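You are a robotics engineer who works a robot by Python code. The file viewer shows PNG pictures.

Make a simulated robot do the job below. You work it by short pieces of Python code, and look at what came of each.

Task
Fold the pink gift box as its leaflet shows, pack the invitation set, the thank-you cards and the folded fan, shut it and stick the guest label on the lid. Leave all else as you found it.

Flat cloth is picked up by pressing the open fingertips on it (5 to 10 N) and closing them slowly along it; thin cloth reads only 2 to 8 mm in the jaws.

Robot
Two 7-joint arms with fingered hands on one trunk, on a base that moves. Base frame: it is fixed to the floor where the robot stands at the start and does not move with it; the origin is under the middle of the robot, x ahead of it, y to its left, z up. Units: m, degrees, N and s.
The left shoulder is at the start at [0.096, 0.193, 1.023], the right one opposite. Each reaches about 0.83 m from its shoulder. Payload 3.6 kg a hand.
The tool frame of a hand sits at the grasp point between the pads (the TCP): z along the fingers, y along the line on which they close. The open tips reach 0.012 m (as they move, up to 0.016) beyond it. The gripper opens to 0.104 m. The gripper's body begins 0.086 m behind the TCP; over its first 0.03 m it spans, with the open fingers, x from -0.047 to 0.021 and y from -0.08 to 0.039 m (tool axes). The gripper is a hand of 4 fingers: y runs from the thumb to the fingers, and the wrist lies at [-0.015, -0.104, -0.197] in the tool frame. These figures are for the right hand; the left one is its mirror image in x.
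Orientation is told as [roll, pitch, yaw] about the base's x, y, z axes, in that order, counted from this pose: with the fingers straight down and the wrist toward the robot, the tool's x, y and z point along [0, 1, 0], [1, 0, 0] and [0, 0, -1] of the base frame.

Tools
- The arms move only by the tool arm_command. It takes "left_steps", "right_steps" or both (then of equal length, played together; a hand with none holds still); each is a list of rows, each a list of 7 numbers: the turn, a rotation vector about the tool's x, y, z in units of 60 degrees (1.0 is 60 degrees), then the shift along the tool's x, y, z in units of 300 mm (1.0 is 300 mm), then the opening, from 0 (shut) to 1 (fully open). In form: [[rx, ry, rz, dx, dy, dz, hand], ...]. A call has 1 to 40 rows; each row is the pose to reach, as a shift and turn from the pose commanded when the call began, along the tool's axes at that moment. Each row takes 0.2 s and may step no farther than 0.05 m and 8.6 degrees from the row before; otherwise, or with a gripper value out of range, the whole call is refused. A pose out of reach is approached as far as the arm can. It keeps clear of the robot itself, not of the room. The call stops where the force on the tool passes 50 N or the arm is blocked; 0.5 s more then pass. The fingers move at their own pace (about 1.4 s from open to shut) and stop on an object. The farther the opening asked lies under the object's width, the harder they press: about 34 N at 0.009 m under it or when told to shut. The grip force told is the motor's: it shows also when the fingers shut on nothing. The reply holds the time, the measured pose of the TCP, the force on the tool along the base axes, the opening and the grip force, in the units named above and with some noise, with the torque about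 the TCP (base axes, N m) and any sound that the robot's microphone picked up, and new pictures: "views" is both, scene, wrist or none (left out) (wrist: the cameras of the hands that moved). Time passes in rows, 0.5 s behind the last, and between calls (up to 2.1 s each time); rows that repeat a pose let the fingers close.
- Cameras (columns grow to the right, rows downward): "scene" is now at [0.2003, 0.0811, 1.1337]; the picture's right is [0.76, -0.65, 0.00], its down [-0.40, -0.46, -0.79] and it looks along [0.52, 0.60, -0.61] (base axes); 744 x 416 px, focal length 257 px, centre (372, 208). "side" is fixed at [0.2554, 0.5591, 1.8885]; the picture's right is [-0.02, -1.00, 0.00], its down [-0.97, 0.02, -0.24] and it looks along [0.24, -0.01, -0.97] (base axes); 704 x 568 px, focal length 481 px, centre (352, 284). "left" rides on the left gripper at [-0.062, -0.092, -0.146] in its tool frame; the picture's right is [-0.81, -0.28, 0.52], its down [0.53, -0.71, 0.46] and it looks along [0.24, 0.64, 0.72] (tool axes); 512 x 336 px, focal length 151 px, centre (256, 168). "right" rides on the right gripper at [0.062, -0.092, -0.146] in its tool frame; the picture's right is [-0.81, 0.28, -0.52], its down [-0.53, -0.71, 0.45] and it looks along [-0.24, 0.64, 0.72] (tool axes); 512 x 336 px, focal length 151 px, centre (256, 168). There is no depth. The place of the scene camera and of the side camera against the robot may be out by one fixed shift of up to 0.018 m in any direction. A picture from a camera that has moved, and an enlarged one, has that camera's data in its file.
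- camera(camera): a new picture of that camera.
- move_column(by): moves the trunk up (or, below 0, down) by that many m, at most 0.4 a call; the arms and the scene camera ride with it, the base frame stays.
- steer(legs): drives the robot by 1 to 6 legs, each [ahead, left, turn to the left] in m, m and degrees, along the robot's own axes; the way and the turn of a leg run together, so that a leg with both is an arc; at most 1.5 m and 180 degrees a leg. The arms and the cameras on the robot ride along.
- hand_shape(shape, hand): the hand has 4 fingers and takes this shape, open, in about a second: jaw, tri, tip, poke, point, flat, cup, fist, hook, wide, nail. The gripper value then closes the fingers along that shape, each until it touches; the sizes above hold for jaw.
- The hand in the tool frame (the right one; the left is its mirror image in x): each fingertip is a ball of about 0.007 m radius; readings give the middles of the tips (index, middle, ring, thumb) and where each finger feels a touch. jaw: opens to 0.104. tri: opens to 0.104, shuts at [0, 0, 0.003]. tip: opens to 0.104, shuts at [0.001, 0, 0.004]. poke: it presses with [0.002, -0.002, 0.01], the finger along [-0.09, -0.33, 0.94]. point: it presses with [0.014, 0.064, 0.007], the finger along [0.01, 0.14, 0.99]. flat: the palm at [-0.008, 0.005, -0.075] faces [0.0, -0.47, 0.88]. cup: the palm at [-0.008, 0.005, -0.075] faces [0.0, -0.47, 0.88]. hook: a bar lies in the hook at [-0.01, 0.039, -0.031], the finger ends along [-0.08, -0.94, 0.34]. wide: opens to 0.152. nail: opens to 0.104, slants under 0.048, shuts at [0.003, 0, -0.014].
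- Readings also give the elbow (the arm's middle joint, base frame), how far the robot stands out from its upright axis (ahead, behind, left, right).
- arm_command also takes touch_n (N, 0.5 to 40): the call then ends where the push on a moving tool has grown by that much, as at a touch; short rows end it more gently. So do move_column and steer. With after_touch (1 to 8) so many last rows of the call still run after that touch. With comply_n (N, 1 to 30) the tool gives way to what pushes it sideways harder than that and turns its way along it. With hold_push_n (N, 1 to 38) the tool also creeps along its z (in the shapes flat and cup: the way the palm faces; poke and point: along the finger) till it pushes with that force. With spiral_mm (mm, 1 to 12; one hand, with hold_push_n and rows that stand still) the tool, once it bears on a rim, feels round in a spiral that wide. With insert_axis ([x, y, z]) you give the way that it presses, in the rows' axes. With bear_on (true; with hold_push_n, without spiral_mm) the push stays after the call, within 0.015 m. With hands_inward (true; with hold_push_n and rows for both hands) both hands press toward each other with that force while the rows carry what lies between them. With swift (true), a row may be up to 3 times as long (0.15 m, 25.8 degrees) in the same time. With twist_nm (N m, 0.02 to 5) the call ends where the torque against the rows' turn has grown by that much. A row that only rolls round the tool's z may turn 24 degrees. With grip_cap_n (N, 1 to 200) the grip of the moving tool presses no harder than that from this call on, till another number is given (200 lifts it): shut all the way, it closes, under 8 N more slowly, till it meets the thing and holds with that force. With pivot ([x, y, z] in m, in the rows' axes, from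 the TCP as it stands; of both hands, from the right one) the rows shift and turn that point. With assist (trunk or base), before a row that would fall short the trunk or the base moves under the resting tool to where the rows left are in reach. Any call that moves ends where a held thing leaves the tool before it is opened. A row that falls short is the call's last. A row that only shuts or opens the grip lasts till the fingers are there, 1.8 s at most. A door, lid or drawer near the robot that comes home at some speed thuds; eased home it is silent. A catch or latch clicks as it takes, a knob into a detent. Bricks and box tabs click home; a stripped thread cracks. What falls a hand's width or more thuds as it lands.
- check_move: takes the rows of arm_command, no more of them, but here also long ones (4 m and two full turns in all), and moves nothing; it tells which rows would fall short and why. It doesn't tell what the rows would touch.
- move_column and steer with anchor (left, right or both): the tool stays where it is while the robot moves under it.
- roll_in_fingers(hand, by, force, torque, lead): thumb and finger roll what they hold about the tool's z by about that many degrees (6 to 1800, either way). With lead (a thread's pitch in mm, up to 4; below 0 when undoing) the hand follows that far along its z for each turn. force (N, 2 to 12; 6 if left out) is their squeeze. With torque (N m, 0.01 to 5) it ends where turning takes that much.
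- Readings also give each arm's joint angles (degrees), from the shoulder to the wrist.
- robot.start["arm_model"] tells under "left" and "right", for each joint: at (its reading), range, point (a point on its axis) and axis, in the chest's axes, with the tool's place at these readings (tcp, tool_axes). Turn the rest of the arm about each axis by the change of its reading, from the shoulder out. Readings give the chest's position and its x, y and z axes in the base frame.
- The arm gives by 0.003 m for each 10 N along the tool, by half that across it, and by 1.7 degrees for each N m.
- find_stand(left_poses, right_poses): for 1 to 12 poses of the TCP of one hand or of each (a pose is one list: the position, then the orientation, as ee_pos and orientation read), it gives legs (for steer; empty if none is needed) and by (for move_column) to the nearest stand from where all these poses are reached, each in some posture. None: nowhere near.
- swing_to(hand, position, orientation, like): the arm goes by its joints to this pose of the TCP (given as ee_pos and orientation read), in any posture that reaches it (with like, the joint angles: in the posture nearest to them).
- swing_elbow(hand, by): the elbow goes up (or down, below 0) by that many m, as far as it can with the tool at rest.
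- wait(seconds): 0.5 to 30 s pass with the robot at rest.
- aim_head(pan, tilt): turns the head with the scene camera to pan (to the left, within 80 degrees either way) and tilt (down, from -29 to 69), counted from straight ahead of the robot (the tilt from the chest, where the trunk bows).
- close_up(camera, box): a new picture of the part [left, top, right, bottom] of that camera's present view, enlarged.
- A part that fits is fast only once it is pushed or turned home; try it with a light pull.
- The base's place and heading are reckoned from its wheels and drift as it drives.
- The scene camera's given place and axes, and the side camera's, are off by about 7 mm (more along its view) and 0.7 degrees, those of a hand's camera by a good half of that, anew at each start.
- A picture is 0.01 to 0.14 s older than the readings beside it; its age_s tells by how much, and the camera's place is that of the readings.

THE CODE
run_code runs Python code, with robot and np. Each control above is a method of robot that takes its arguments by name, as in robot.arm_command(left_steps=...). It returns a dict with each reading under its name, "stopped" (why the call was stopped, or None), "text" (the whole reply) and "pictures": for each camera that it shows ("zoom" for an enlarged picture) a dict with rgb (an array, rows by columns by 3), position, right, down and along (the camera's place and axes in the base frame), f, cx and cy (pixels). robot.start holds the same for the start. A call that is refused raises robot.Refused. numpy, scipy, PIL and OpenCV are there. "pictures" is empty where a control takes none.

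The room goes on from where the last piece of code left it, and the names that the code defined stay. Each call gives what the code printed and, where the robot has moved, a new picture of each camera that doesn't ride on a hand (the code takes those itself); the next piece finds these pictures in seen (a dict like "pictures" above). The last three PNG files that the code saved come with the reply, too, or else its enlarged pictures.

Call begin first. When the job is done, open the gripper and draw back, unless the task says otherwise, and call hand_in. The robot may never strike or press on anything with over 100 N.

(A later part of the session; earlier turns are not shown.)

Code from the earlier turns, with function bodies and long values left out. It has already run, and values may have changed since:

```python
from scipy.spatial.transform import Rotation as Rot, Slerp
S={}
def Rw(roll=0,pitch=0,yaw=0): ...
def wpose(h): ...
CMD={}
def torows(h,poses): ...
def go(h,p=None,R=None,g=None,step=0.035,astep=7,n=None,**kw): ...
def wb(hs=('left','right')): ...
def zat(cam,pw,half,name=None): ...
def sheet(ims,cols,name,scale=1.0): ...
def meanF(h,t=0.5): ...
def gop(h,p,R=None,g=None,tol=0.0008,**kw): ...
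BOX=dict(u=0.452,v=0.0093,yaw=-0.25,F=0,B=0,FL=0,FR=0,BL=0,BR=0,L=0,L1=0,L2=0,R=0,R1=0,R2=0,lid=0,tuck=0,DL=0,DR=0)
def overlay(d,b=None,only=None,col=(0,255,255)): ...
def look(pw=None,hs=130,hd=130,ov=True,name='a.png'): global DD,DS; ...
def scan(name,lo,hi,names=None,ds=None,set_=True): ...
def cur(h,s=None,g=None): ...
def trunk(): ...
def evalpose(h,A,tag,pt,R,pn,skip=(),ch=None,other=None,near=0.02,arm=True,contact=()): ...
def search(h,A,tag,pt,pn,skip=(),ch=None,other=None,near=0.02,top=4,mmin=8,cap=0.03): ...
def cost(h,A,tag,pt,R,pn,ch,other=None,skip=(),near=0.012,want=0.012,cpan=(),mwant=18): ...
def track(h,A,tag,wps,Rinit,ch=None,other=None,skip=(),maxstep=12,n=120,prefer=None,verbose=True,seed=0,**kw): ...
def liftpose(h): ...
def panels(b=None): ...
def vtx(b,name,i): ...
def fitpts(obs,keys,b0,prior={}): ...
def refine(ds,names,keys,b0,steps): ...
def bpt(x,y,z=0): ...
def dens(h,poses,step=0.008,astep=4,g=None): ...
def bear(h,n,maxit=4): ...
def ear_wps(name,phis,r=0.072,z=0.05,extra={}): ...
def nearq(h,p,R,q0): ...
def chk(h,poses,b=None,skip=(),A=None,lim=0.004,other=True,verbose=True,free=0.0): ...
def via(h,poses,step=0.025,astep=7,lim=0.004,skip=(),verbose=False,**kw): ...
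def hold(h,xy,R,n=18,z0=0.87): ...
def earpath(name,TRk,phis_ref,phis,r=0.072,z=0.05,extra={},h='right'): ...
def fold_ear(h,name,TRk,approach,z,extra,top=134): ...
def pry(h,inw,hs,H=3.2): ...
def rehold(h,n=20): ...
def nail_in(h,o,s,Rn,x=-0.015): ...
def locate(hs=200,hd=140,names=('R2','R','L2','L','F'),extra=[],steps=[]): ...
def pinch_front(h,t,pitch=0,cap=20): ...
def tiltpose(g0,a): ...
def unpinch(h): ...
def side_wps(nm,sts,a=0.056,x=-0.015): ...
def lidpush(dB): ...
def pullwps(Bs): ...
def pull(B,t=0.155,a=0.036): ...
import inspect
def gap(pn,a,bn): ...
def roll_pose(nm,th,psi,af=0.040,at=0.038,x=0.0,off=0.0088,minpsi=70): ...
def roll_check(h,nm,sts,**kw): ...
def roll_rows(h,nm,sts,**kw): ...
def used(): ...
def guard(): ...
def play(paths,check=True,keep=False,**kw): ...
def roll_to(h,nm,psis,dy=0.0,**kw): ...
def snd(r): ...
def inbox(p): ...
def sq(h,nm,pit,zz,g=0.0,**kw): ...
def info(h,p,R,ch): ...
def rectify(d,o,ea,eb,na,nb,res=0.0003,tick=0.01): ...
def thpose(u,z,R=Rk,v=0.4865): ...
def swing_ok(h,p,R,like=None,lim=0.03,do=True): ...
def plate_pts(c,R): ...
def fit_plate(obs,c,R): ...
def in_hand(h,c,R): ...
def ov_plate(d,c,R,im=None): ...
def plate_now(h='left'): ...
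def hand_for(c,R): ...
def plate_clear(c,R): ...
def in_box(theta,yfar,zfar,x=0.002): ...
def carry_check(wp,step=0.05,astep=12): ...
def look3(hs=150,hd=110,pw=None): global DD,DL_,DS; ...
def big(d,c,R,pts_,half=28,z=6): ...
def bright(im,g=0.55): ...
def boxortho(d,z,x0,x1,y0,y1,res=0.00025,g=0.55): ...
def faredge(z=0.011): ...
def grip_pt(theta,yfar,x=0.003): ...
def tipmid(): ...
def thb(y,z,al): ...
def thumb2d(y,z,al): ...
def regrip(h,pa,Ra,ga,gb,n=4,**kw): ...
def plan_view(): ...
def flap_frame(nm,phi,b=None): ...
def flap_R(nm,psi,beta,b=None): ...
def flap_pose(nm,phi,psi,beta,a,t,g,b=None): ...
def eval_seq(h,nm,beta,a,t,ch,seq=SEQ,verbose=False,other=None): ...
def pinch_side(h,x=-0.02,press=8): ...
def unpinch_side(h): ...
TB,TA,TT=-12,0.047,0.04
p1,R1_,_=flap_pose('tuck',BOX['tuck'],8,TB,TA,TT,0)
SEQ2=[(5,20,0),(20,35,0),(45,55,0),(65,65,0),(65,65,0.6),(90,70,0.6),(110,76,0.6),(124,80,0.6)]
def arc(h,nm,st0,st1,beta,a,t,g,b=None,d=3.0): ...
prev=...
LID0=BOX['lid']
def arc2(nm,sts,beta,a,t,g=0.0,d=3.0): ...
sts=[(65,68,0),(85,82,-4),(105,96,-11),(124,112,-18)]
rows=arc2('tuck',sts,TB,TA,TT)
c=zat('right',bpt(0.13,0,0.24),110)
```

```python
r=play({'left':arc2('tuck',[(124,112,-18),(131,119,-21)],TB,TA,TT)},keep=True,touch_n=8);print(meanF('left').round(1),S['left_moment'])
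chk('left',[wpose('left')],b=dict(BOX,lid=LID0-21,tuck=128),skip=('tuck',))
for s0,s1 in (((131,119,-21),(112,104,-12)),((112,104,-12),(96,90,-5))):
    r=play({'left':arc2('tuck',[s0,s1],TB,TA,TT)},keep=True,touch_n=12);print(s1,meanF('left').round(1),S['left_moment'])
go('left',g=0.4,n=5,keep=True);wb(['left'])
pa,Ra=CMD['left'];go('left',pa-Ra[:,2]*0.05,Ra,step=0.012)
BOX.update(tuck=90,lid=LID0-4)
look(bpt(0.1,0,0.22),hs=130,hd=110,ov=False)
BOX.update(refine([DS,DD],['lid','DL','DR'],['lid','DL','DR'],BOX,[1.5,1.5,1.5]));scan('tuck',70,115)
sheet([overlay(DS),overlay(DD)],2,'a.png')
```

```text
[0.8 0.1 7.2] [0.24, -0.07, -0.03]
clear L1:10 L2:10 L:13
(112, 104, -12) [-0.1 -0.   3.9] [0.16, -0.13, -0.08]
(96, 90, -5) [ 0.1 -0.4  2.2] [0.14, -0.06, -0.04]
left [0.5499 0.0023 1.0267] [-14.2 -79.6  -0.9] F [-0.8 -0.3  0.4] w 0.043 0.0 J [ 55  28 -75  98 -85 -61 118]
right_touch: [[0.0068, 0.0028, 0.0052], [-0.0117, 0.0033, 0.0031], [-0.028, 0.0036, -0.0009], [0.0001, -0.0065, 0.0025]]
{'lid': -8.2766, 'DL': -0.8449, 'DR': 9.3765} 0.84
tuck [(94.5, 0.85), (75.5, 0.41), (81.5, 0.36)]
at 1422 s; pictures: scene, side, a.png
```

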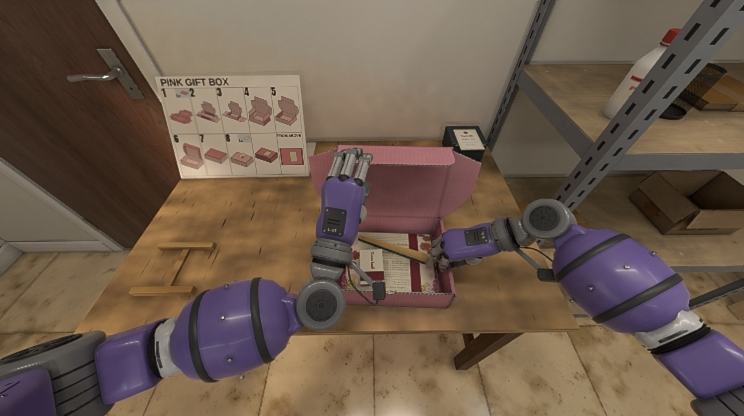

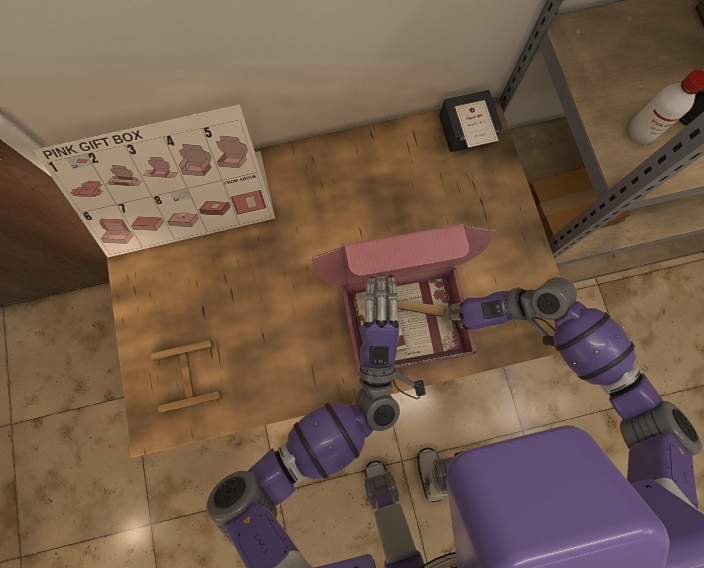

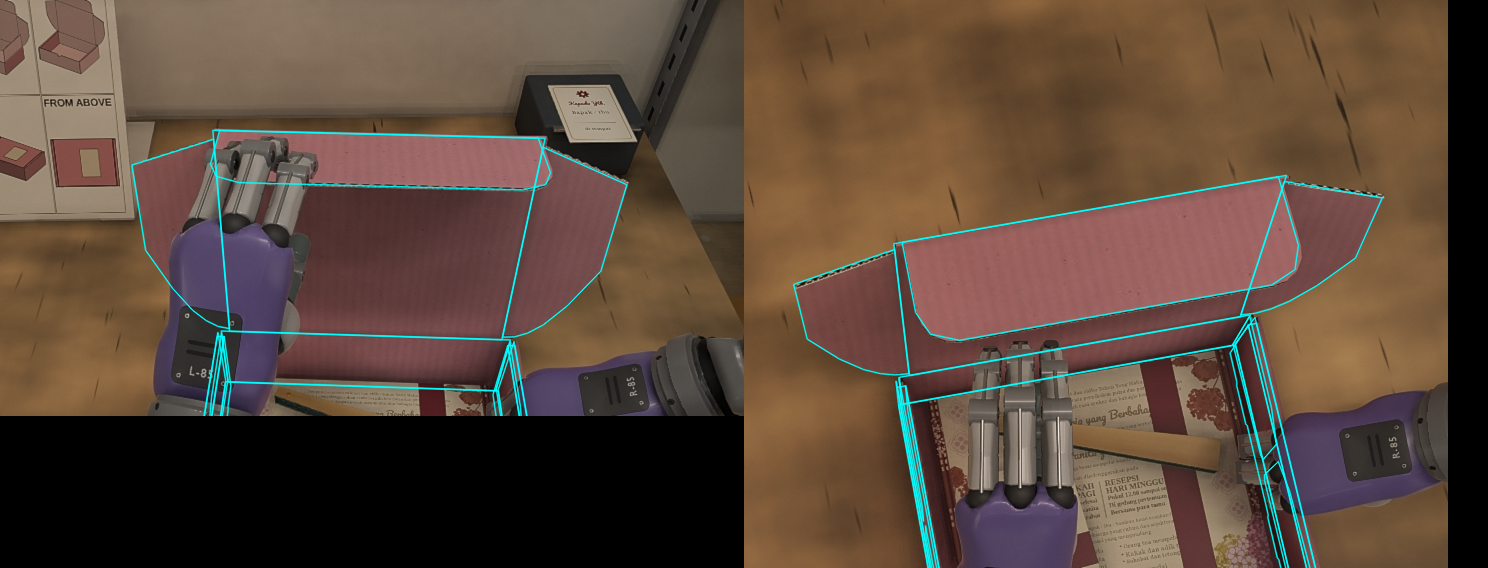

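```python
LID0=BOX['lid'];DB,DA,DT=8,0.044,0.11
SEQ3=[(0,8,0),(8,24,0),(25,42,0),(45,58,0),(68,68,0),(85,76,0),(85,76,0.5),(105,76,0.5),(122,76,0.5)]
for be in (-10,0,10,20): print(be,eval_seq('left','DL',be,DA,DT,None,SEQ3,be==10,cur('right')))
p1,R1_,_=flap_pose('DL',BOX['DL'],8,DB,DA,DT,0)
Rm=flap_R('DL',50,DB)
wp=[(np.array([0.48,0.10,1.02]),CMD['left'][1]),(np.array([0.50,0.22,0.99]),Rm),(p1-R1_[:,2]*0.06,R1_)]
path=dens('left',wp,0.025,7);chk('left',path);print(len(path),robot.check_move(left_steps=torows('left',path))['text'][:300])
```

```text
-10 ([41, 61, 46, 42, 41, 35, 32, 32, 32], 'lid:31 FL:45')
0 ([47, 56, 42, 32, 35, 33, 33, 33, 31], 'lid:33 tuck:60')
(0, 8, 0) [0.593 0.127 0.944] [-78.  11.   5.] 54 [ 46  31 -22  74 102 -42  21] lid:36 B:76
(8, 24, 0) [0.586 0.127 0.945] [-75.  10.  22.] 52 [ 40  39 -32  92  62 -19  69] lid:35 B:76
(25, 42, 0) [0.573 0.123 0.948] [-72.   8.  40.] 37 [ 29  28 -23 107   5 -34 112] lid:35 B:78
(45, 58, 0) [0.559 0.114 0.951] [-71.   6.  56.] 32 [ 25  17 -25 112 -25 -50 126] lid:35 tuck:72
(68, 68, 0) [0.549 0.1   0.952] [-70.   4.  66.] 32 [ 25  10 -30 112 -41 -61 133] lid:35 tuck:63
(85, 76, 0) [0.545 0.087 0.953] [-69.   3.  73.] 32 [ 31  10 -41 108 132  75 -37] lid:33 tuck:61
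(85, 76, 0.5) [0.536 0.064 0.955] [-69.   3.  73.] 33 [ 34  10 -46 107 131  80 -35] lid:36 tuck:62
(105, 76, 0.5) [0.534 0.048 0.955] [-69.   3.  73.] 31 [ 37  10 -51 106 132  84 -32] lid:36 tuck:58
(122, 76, 0.5) [0.536 0.035 0.954] [-69.   3.  73.] 31 [ 37   8 -51 104 131  84 -32] lid:33 tuck:55
10 ([54, 52, 37, 32, 32, 32, 33, 31, 31], 'lid:33 tuck:55')
20 ([57, 49, 35, 30, 30, 31, 26, 23, 21], 'lid:32 tuck:48')
clear tuck:32 DL:38 FL:76
24 every row is in reach
left fingertips at the last pose, as now bent (base frame): [[0.529, 0.688, 0.953], [0.525, 0.69, 0.936], [0.52, 0.696, 0.92], [0.474, 0.673, 0.958]]
at 1422 s; pictures: scene, side
```

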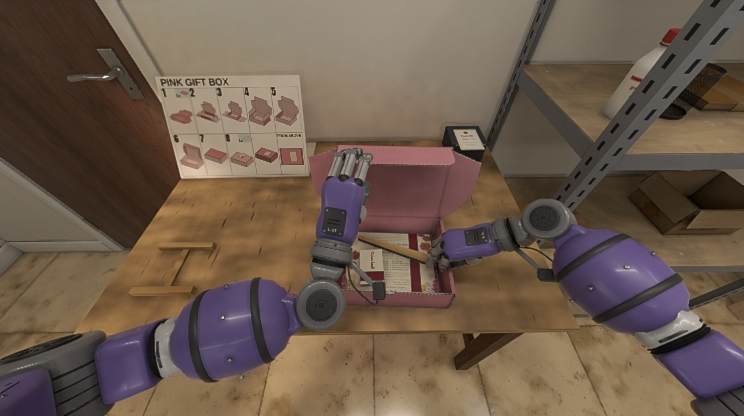

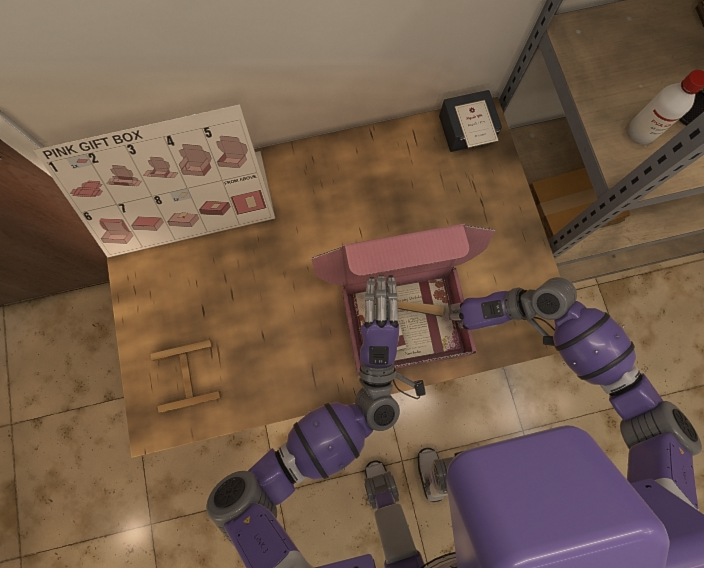

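```python
DB=0
p1,R1_,_=flap_pose('DL',BOX['DL'],8,DB,DA,DT,0);wp[-1]=(p1-R1_[:,2]*0.06,R1_)
via('left',wp,verbose=True);gop('left',p1,R1_,step=0.012,touch_n=3);wb(['left'])
rows=[flap_pose('DL',a,b,DB,DA,DT,g)[:2]+(g,) for a,b,g in SEQ3[1:]]
print(robot.check_move(left_steps=torows('left',dens('left',rows,0.02,6)))['text'][:300])
look(bpt(0.1,0.08,0.18),hs=130,hd=110)
```

```text
clear tuck:32 DL:39 FL:76
left [0.595  0.1276 0.9442] [-88.2  10.8   5.6] F [ 0.2 -0.6  0.2] w 0.043 0.0 J [ 60  42 -61  68  -9  28 160]
right_touch: [[0.0069, 0.0018, 0.0049], [-0.0102, 0.0032, 0.0038], [-0.0268, 0.0027, -0.0019], [0.0015, -0.0067, 0.0035]]
every row is in reach
left fingertips at the last pose, as now bent (base frame): [[0.488, 0.554, 0.958], [0.485, 0.554, 0.941], [0.477, 0.553, 0.925], [0.481, 0.497, 0.955]]
at 1431 s; pictures: scene, side, a.png
```

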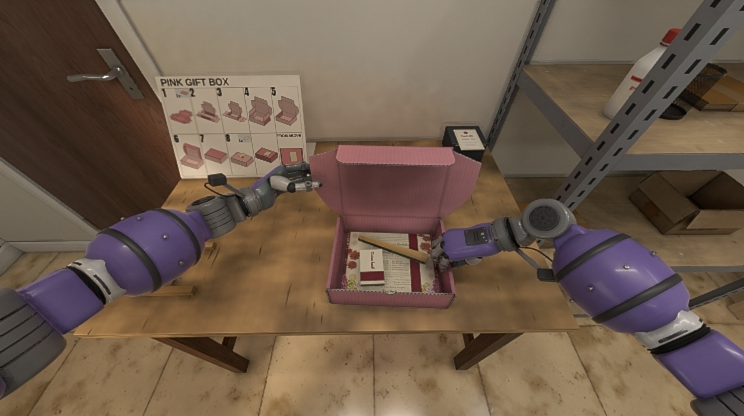

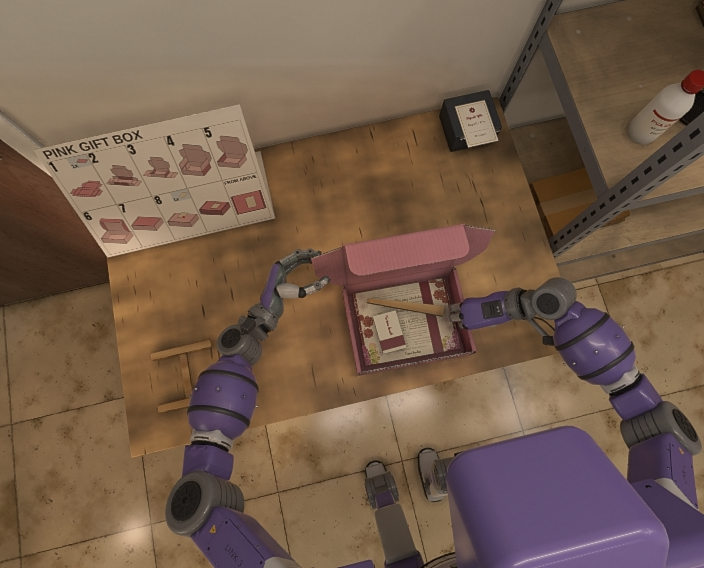

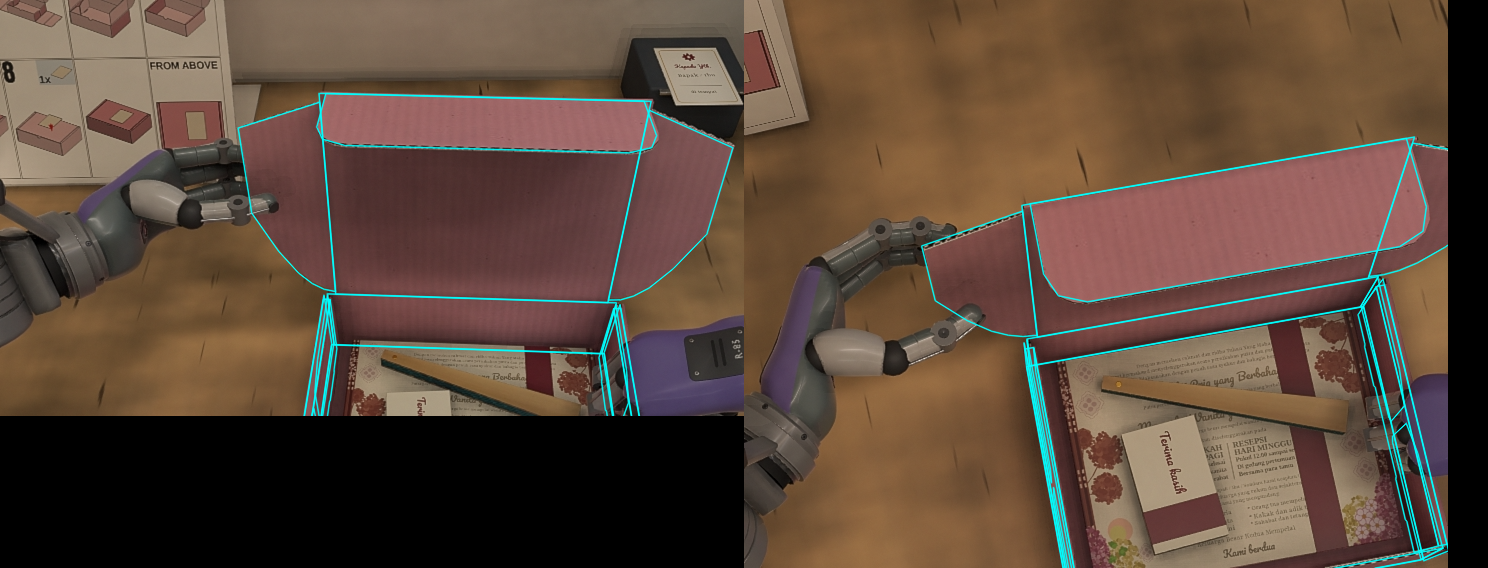

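```python
rehold('right',10)
go('left',g=0.0,n=5,grip_cap_n=25,keep=True)
sts=[(0,8,0),(8,22,0),(25,40,0),(45,56,0),(68,68,0),(85,78,0)]
for i in range(5):
    r=play({'left':arc2('DL',sts[i:i+2],DB,DA,DT)},keep=True,touch_n=12)
    print(sts[i+1],meanF('left').round(1),S['left_moment'],S['left_touch'][3],np.round(S['left_joint angles']))
    BOX['DL']=sts[i+1][0]
    if r['stopped']: break
print(robot.check_move(left_steps=torows('left',arc2('DL',[(85,78,0),(105,94,0),(120,106,0)],DB,DA,DT)))['text'][:250])
look(bpt(0.08,0.05,0.15),hs=130,hd=110)
```

```text
bear [-0.3  1.   8.8] [ 0.4363 -0.1602  0.817 ]
(8, 22, 0) [ 1.5  1.2 -0.5] [0.03, -0.13, -0.05] [-0.0004, -0.0037, 0.003] [ 47.  44. -49.  86.  -2.   5. 148.]
(25, 40, 0) [ 0.7  2.2 -0.1] [0.07, -0.12, -0.03] [-0.0003, -0.0046, 0.0038] [ 29.  32. -29. 101. -14. -19. 140.]
(45, 56, 0) [ 1.2  2.2 -0.5] [0.13, -0.11, -0.06] [0.0, -0.0048, 0.0029] [ 21.  15. -22. 108. -34. -35. 138.]
(68, 68, 0) [ 0.6  3.7 -0.1] [0.13, -0.06, 0.02] [-0.0003, -0.0043, 0.0026] [ 19.   4. -24. 107. -54. -45. 144.]
(85, 78, 0) [ 0.6  3.6 -0.4] [0.15, 0.01, -0.03] [-0.0001, -0.0043, 0.0016] [ 21.  -2. -29. 103. -69. -56. 150.]
every row is in reach
left fingertips at the last pose, as now bent (base frame): [[0.491, 0.557, 0.958], [0.489, 0.556, 0.941], [0.482, 0.555, 0.925], [0.494, 0.545, 0.951]]
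at 1449 s; pictures: scene, side, a.png
```

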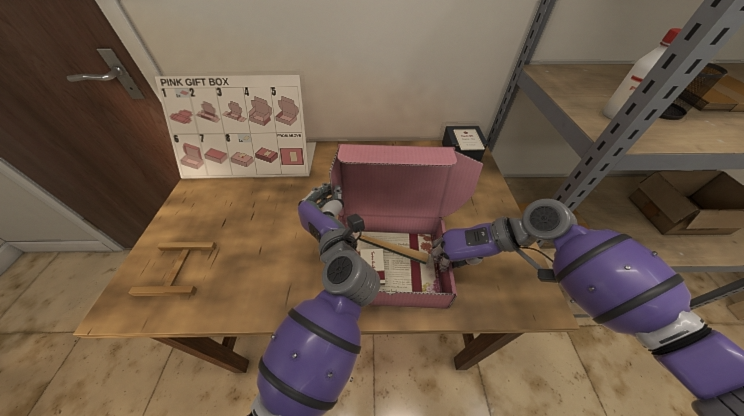

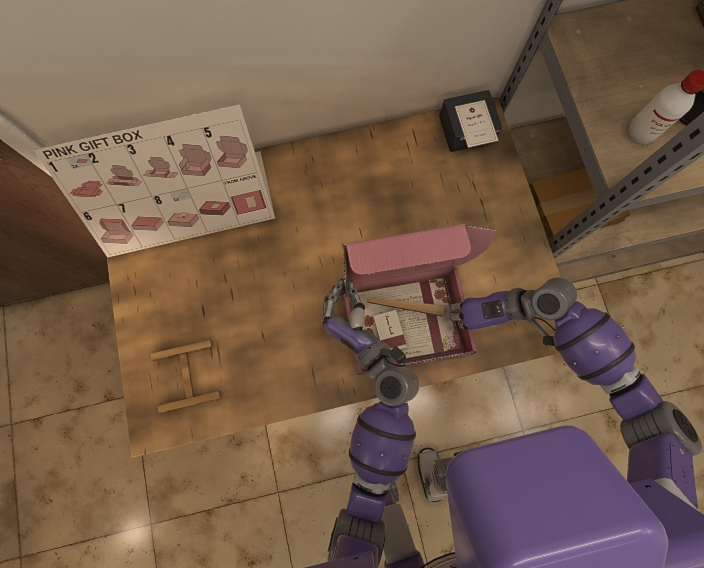

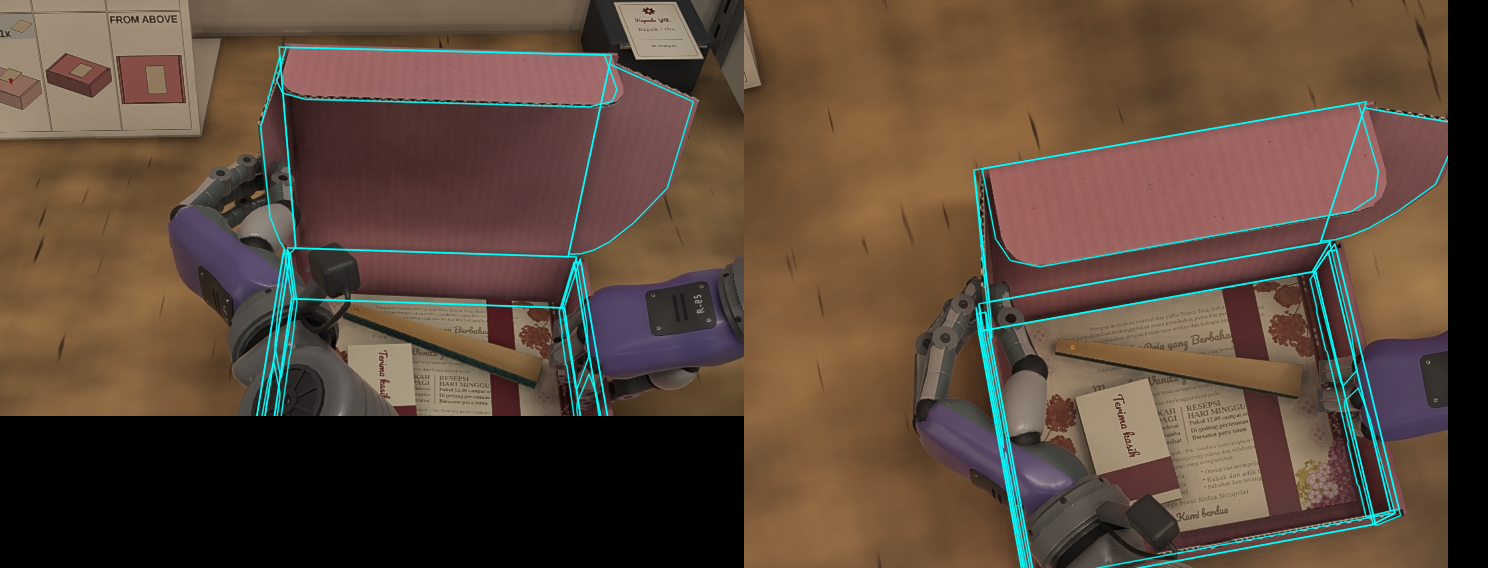

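```python
BOX['v']-=0.002
rows=arc2('DL',[(85,78,0),(105,93,0),(121,106,0)],DB,DA,DT);chk('left',rows,b=dict(BOX,DL=118),skip=('DL',))
r=play({'left':rows},keep=True,touch_n=12);print(meanF('left').round(1),S['left_moment'],np.round(S['left_joint angles']))
BOX['DL']=118;look(bpt(0.08,0.05,0.15),hs=130,hd=110,ov=False);scan('DL',100,130);sheet([overlay(DS),overlay(DD)],2,'b.png')
r=play({'left':arc2('DL',[(121,106,0),(102,92,0),(88,80,0)],DB,DA,DT)},keep=True,touch_n=12);print(meanF('left').round(1),S['left_moment'])
go('left',g=0.4,n=5,keep=True)
pa,Ra=CMD['left'];via('left',[(pa-Ra[:,2]*0.045,Ra),(pa-Ra[:,2]*0.045+[0.0,0.09,0],flap_R('DL',55,DB))],skip=('DL',),step=0.015)
BOX['DL']=86
look(bpt(0.08,0.05,0.15),hs=130,hd=110,ov=False)
BOX.update(refine([DS,DD],['lid','DR','tuck','F','L','L1'],['u','v','yaw','lid','DR','tuck'],BOX,[0.0007,0.0007,0.2,1,1.5,1.5]));scan('DL',70,105)
sheet([overlay(DS),overlay(DD)],2,'a.png')
```

```text
clear lid:27 other:40 tuck:60
[ 0.   3.6 -0.3] [0.15, 0.07, 0.03] [ 44. -10. -47.  71. -74. -99. 168.]
DL [(109.5, 0.68), (105.5, 0.65), (120.0, 0.63)]
[ 1.4  0.5 -1.7] [0.19, -0.05, 0.0]
{'u': 0.4656, 'v': -0.0378, 'yaw': -3.6487, 'lid': -6.5048, 'DR': 11.4826, 'tuck': 93.4469} 0.69
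DL [(77.5, 1.16), (102.0, 0.68), (85.0, 0.62)]
at 1461 s; pictures: scene, side, b.png, a.png
```

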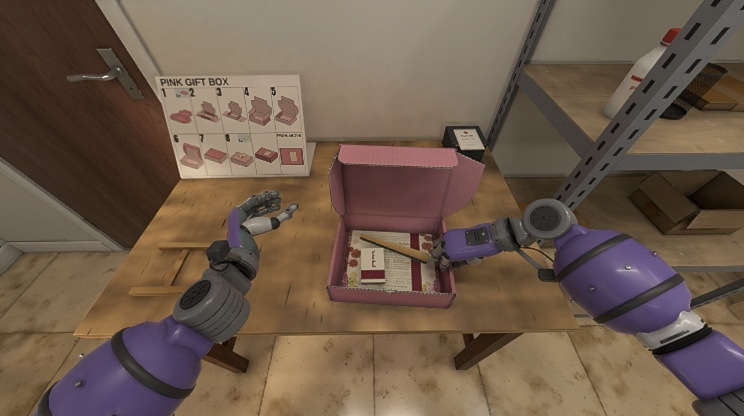

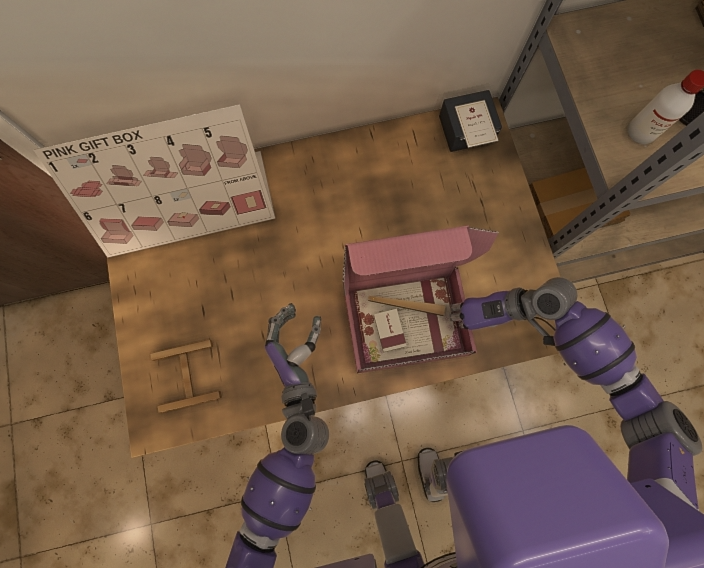

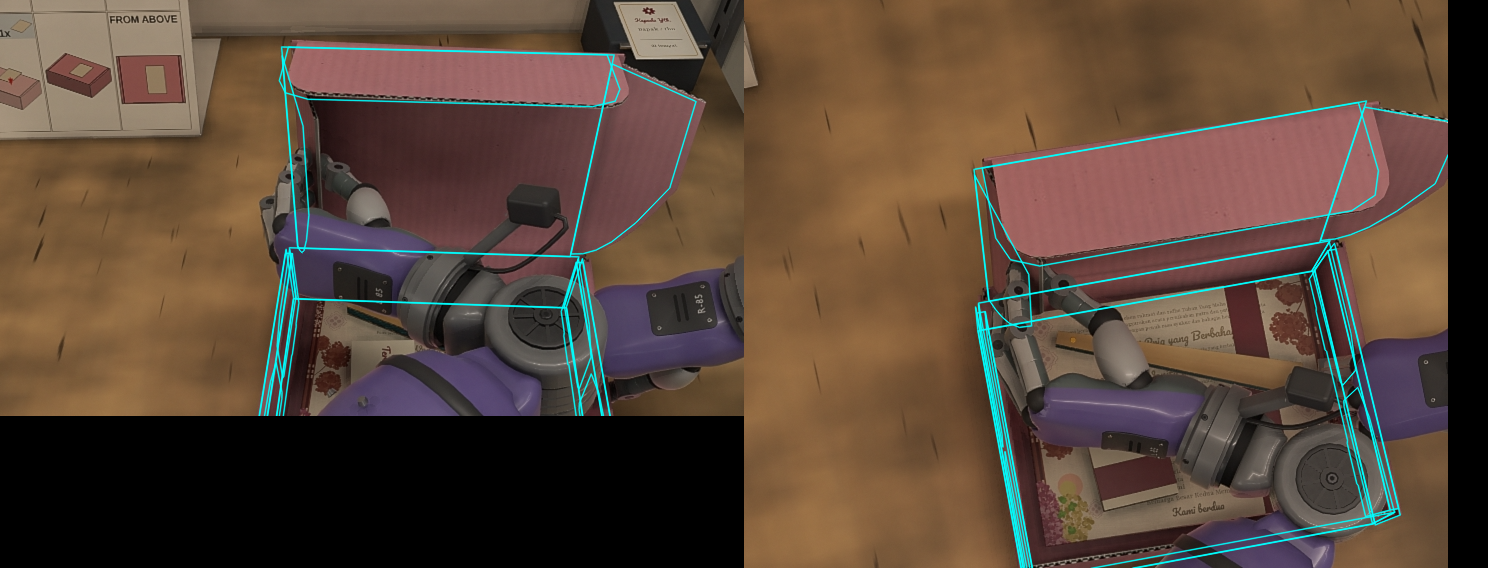

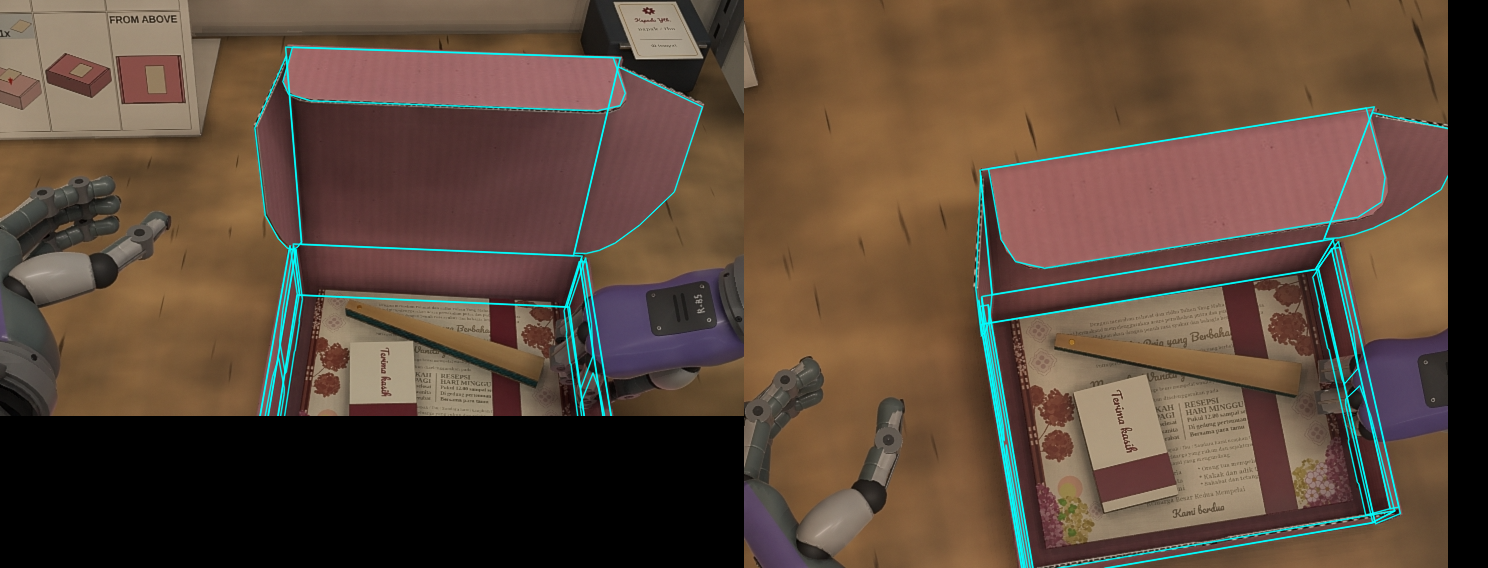

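```python
LID0=BOX['lid'];rehold('right',12)
p1,R1_,_=flap_pose('DL',77,70,DB,DA,DT,0)
via('left',[(p1-R1_[:,2]*0.05+[0,0.01,0],R1_),(p1,R1_)],step=0.015,skip=('DL',))
sts=[(70,70,0),(95,76,0),(112,82,0),(127,86,0)]
rows=[flap_pose('DL',70,70,DB,0.048,DT,0.4)[:2]+(0.4,)]+arc2('DL',sts,DB,0.048,DT,g=0.4)
r=play({'left':dens('left',rows,0.005,3)},keep=True,touch_n=10);print(meanF('left').round(1),S['left_moment'],S['left_touch'])
look(bpt(0.08,0.05,0.15),hs=130,hd=110,ov=False)
b=refine([DS,DD],['lid','DR','tuck'],['v','yaw','lid'],BOX,[0.001,0.2,2]);b['DL']=122
sheet([overlay(DS,b),overlay(DD,b)],2,'b.png') if 'b' in inspect.signature(overlay).parameters else None
r=play({'left':arc2('DL',sts[::-1],DB,0.048,DT,g=0.4)},keep=True)
via('left',[(p1,R1_),(p1-R1_[:,2]*0.05,R1_),(p1-R1_[:,2]*0.045+[0.0,0.09,0],flap_R('DL',55,DB))],skip=('DL',),step=0.015)
look(bpt(0.08,0.05,0.15),hs=130,hd=110,ov=False)
BOX.update(refine([DS,DD],['lid','DR','tuck','F','L','L1'],['u','v','yaw','lid','DR','tuck'],BOX,[0.0007,0.0007,0.2,1,1.5,1.5]));scan('DL',70,105)
sheet([overlay(DS),overlay(DD)],2,'a.png')
```

```text
bear [-1.6 -2.6 11.2] [ 0.4357 -0.1608  0.8182]
[-0.2  2.4 -0.2] [0.0, 0.03, -0.03] [[-0.0063, 0.0215, 0.0068], [0.0108, 0.0217, 0.0075], None, None]
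{'v': -0.038, 'yaw': -3.7497, 'lid': -7.995} 0.93
{'u': 0.4681, 'v': -0.0365, 'yaw': -4.3739, 'lid': -7.8714, 'DR': 10.3794, 'tuck': 92.9278} 0.76
DL [(87.0, 1.21), (102.5, 0.73), (78.0, 0.48)]
at 1479 s; pictures: scene, side, b.png, a.png
```

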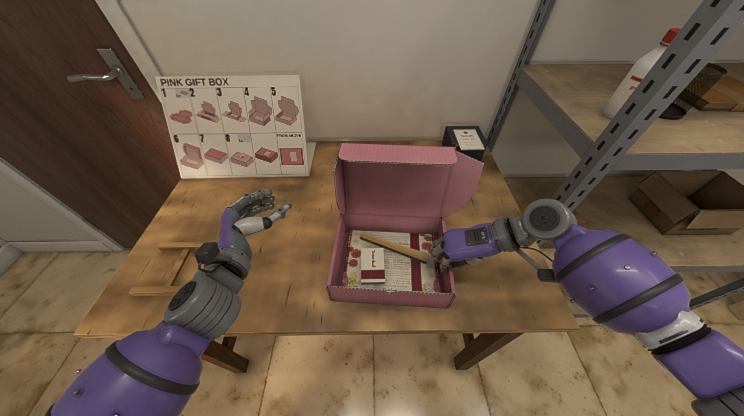

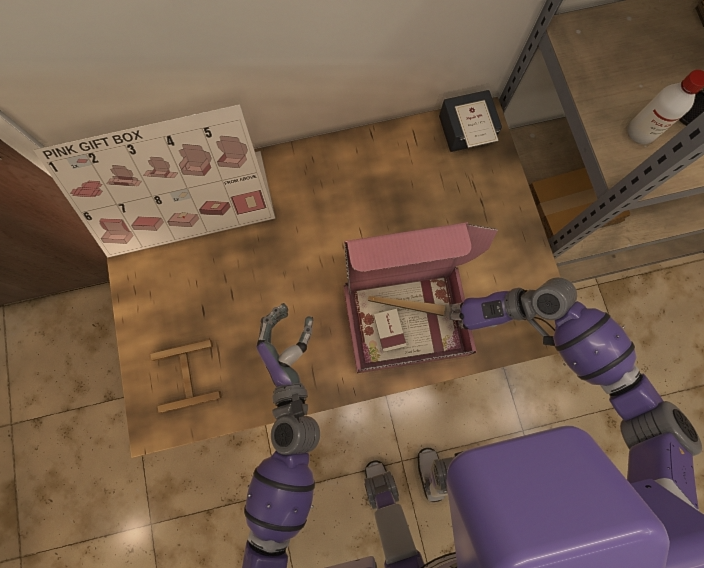

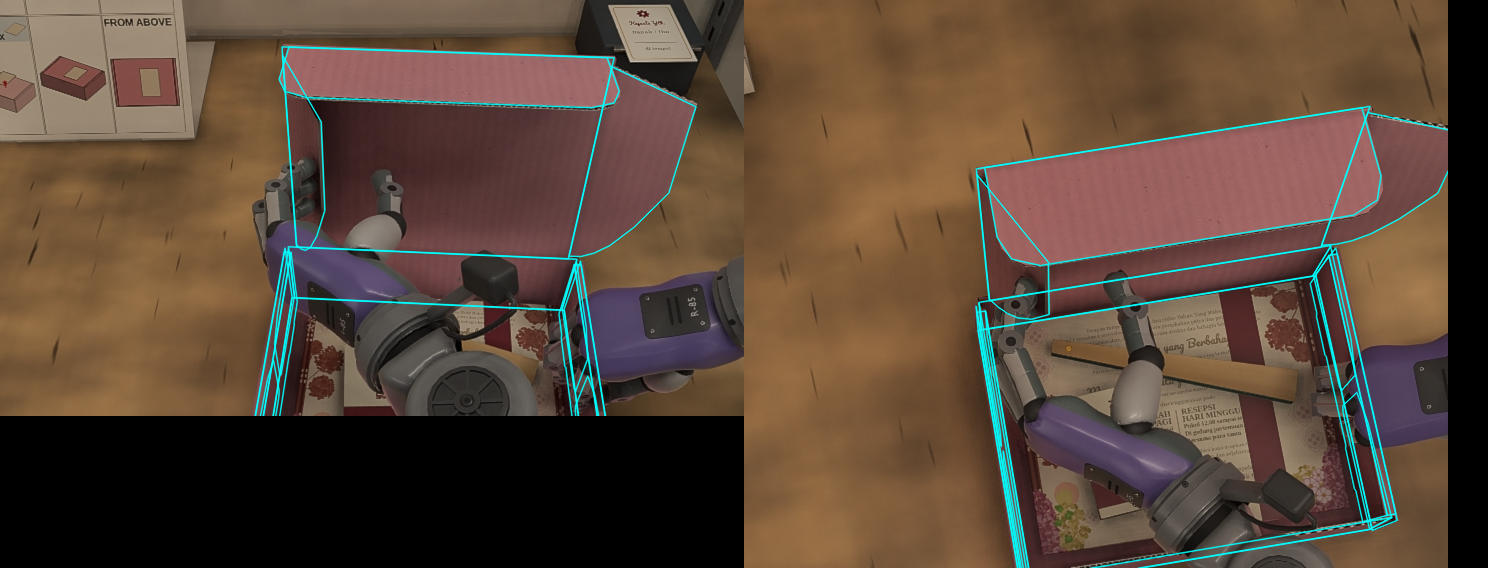

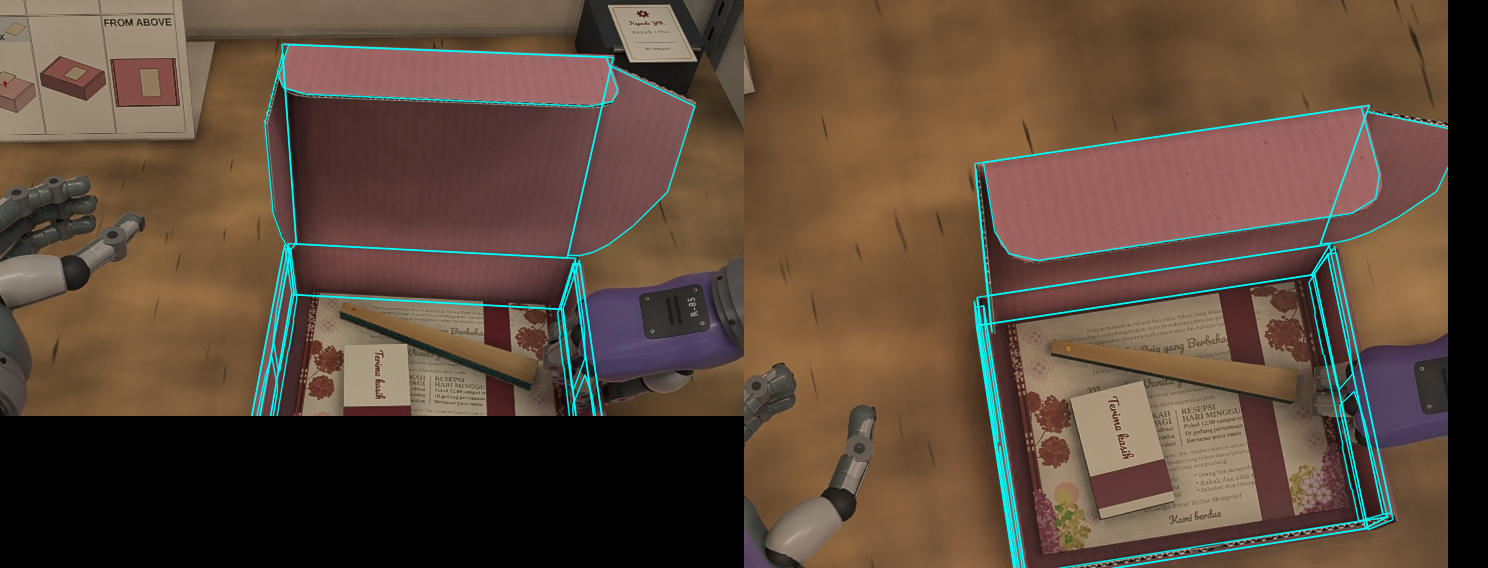

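```python
unpinch_side('right')
def try_via(h,poses,**kw):
    try: via(h,poses,**kw);return True
    except RuntimeError as e: print('no:',e);return False
print(try_via('left',[(np.array([0.46,0.20,0.93]),Rw(-30,-15,-60),0.35),(np.array([0.45,0.15,0.915]),Rw(8,-8,BOX['yaw']-90),0.35)],verbose=True));wb()
def corners_fit(hs=130,hd=110):
    look(bpt(0.04,0,0.10),hs=hs,hd=hd,ov=False)
    BOX.update(refine([DS,DD],['F','L1','R1','L','R'],['u','v','yaw'],BOX,[0.0007,0.0007,0.25]))
    BOX.update(refine([DS,DD],['lid','DR','DL','tuck'],['lid','DR','DL','tuck'],BOX,[1,1.5,1.5,1.5]))
    sheet([overlay(DS),overlay(DD)],2,'a.png')
corners_fit()
cs=[bpt(sx*0.098,sy*0.132,0.0755) for sx,sy in((-1,1),(-1,-1),(1,-1),(1,1))]
sheet(big(DS,0,0,cs,20,6)+big(DD,0,0,cs,20,6),4,'b.png')
```

```text
clear DL:57 L1:74 L:75
True
left [0.45   0.1525 0.9149] [  8.1  -7.7 -94.4] F [0.2 0.3 0. ] w 0.0358 0.1 J [ 60  52 -49  99 -81  64 111]
right [ 0.4373 -0.2219  0.8968] [-8.6 -7.8 87.5] F [ 0.6 -0.3  0.6] w 0.0371 0.0 J [ 39  51 -20  98  93 -74 -74]
{'u': 0.4666, 'v': -0.0383, 'yaw': -4.5922} 0.83
{'lid': -8.2332, 'DR': 6.217, 'DL': 84.683, 'tuck': 93.1511} 0.84
at 1491 s; pictures: scene, side, a.png, b.png
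```

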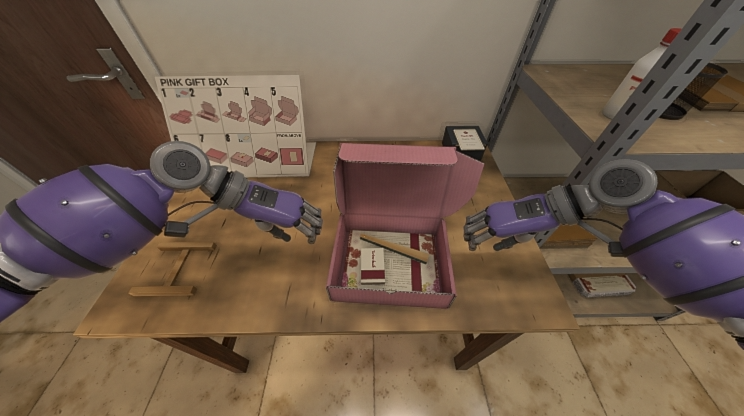

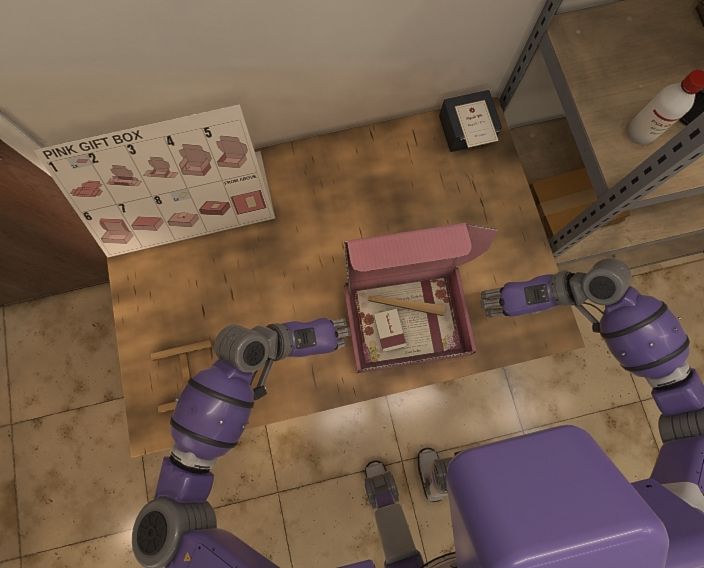

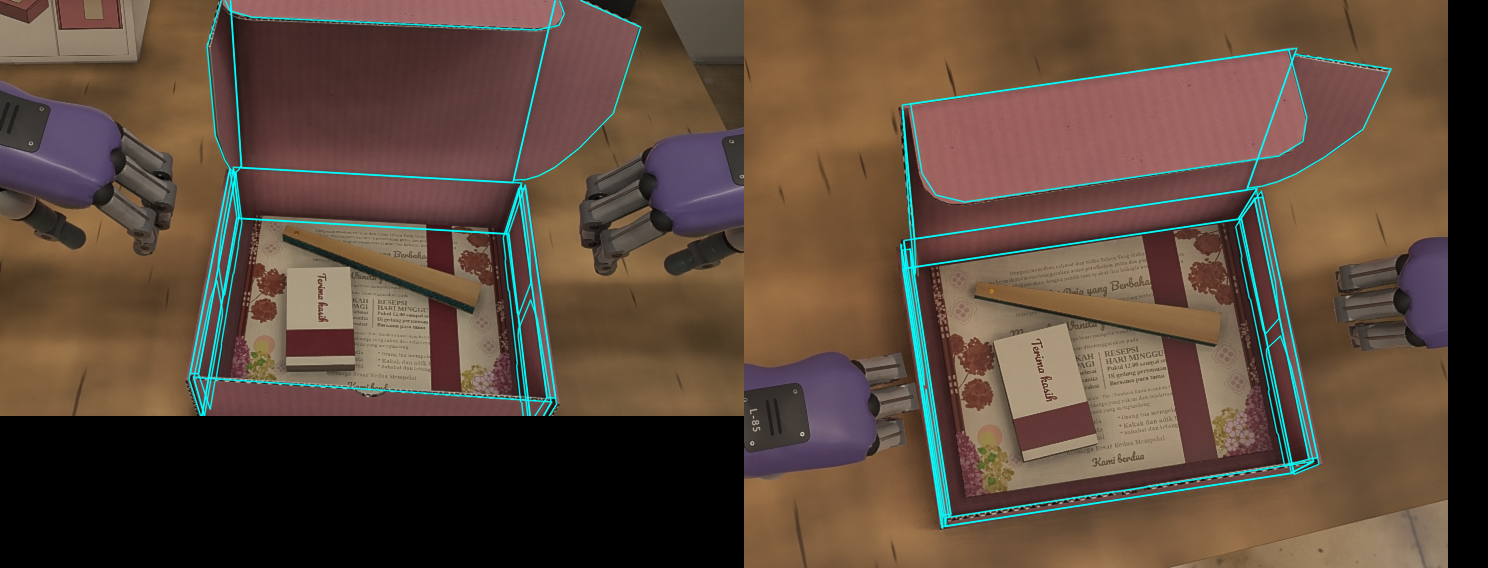

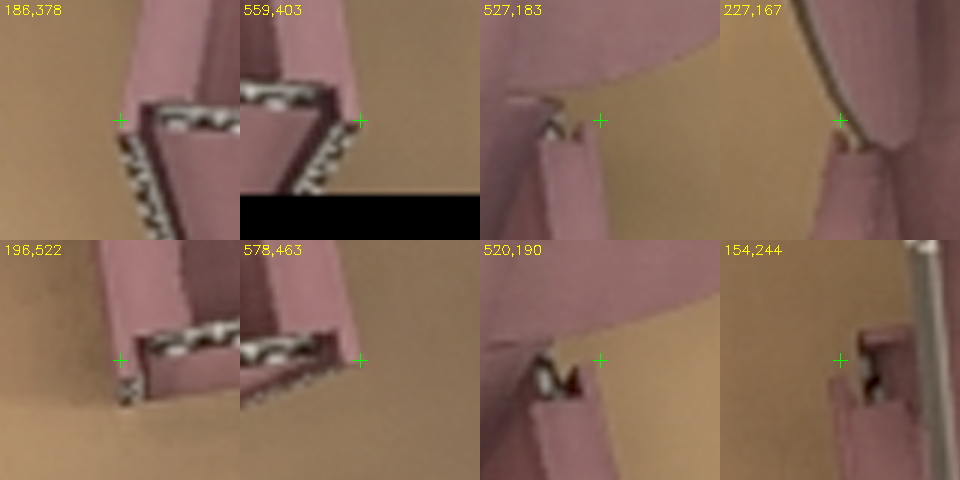

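```python
BOX.update(u=0.4655,v=-0.0378,yaw=-4.35);LID0=BOX['lid']
pinch_side('left',x=-0.02,press=12)
SEQ4=[(7,14,0),(14,28,0),(28,42,0),(45,56,0),(68,68,0),(85,76,0),(85,76,0.4),(105,80,0.4),(127,86,0.4)]
print(eval_seq('right','DR',0,DA,DT,None,SEQ4,True,cur('left')))
p1,R1_,_=flap_pose('DR',BOX['DR'],14,0,DA,DT,0)
wp=[(np.array([0.48,-0.27,0.93]),Rot.from_matrix([CMD['right'][1],R1_]).mean().as_matrix(),0.4),(p1-R1_[:,2]*0.05,R1_,0.4)]
print(try_via('right',wp,verbose=True,lim=0.015));wb(['right'])
```

```text
clear L:22 L1:22 L2:25
left [0.4574 0.0926 0.8163] [  8.   -7.7 -94.6] F [-0.7 -0.1  0.1] w 0.0023 33.8 J [ 57  39 -55  86 -89  57 106]
left_touch: [[-0.0077, 0.0027, 0.0025], [0.0121, 0.0028, 0.003], [0.0282, 0.0041, -0.0001], [0.0015, -0.0061, 0.0036]]
heard: click, click
bear [-1.6  1.4  9.9] [0.4549 0.0925 0.8156]
(7, 14, 0) [ 0.568 -0.213  0.945] [ 87.  11. -19.] 53 [ 30  30  -3  80 106 -38  18] lid:36 B:75
(14, 28, 0) [ 0.562 -0.211  0.946] [ 85.  10. -33.] 49 [ 25  43 -20  95  72  -6  64] lid:35 B:74
(28, 42, 0) [ 0.552 -0.206  0.948] [ 83.   8. -47.] 38 [ 16  24  -5 106  11 -20 104] lid:35 B:76
(45, 56, 0) [ 0.542 -0.197  0.95 ] [ 81.   6. -61.] 32 [ 13  14  -7 112 -27 -31 129] lid:35 tuck:75
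(68, 68, 0) [ 0.533 -0.181  0.952] [ 80.   4. -73.] 31 [ 20  22 -28 113 130  57 -24] lid:36 tuck:69
(85, 76, 0) [ 0.531 -0.168  0.952] [ 79.   3. -81.] 34 [ 23  16 -32 110 123  67 -23] lid:35 R:64
(85, 76, 0.4) [ 0.526 -0.149  0.954] [ 79.   3. -81.] 34 [ 23  14 -34 110 120  69 -23] lid:36 tuck:65
(105, 80, 0.4) [ 0.528 -0.133  0.954] [ 79.   2. -85.] 33 [ 25  10 -36 106 116  74 -23] lid:36 tuck:63
(127, 86, 0.4) [ 0.536 -0.116  0.952] [ 79.   1. -90.] 28 [ 34   9 -45  98 116  87 -18] lid:32 tuck:61
([53, 49, 38, 32, 31, 34, 34, 33, 28], 'lid:32 tuck:61')
clear DR:26 R1:65 R:66
True
right [ 0.5532 -0.2628  0.947 ] [ 87.5  10.9 -18.2] F [ 0.1  0.2 -0.2] w 0.042 0.1 J [ 29  41  -9  77 126 -37   8]
left_touch: [[-0.0059, 0.0024, 0.0031], [0.0109, 0.0027, 0.0032], [0.0275, 0.0039, -0.0014], [0.0003, -0.0073, 0.0032]]
at 1506 s; pictures: scene, side
```

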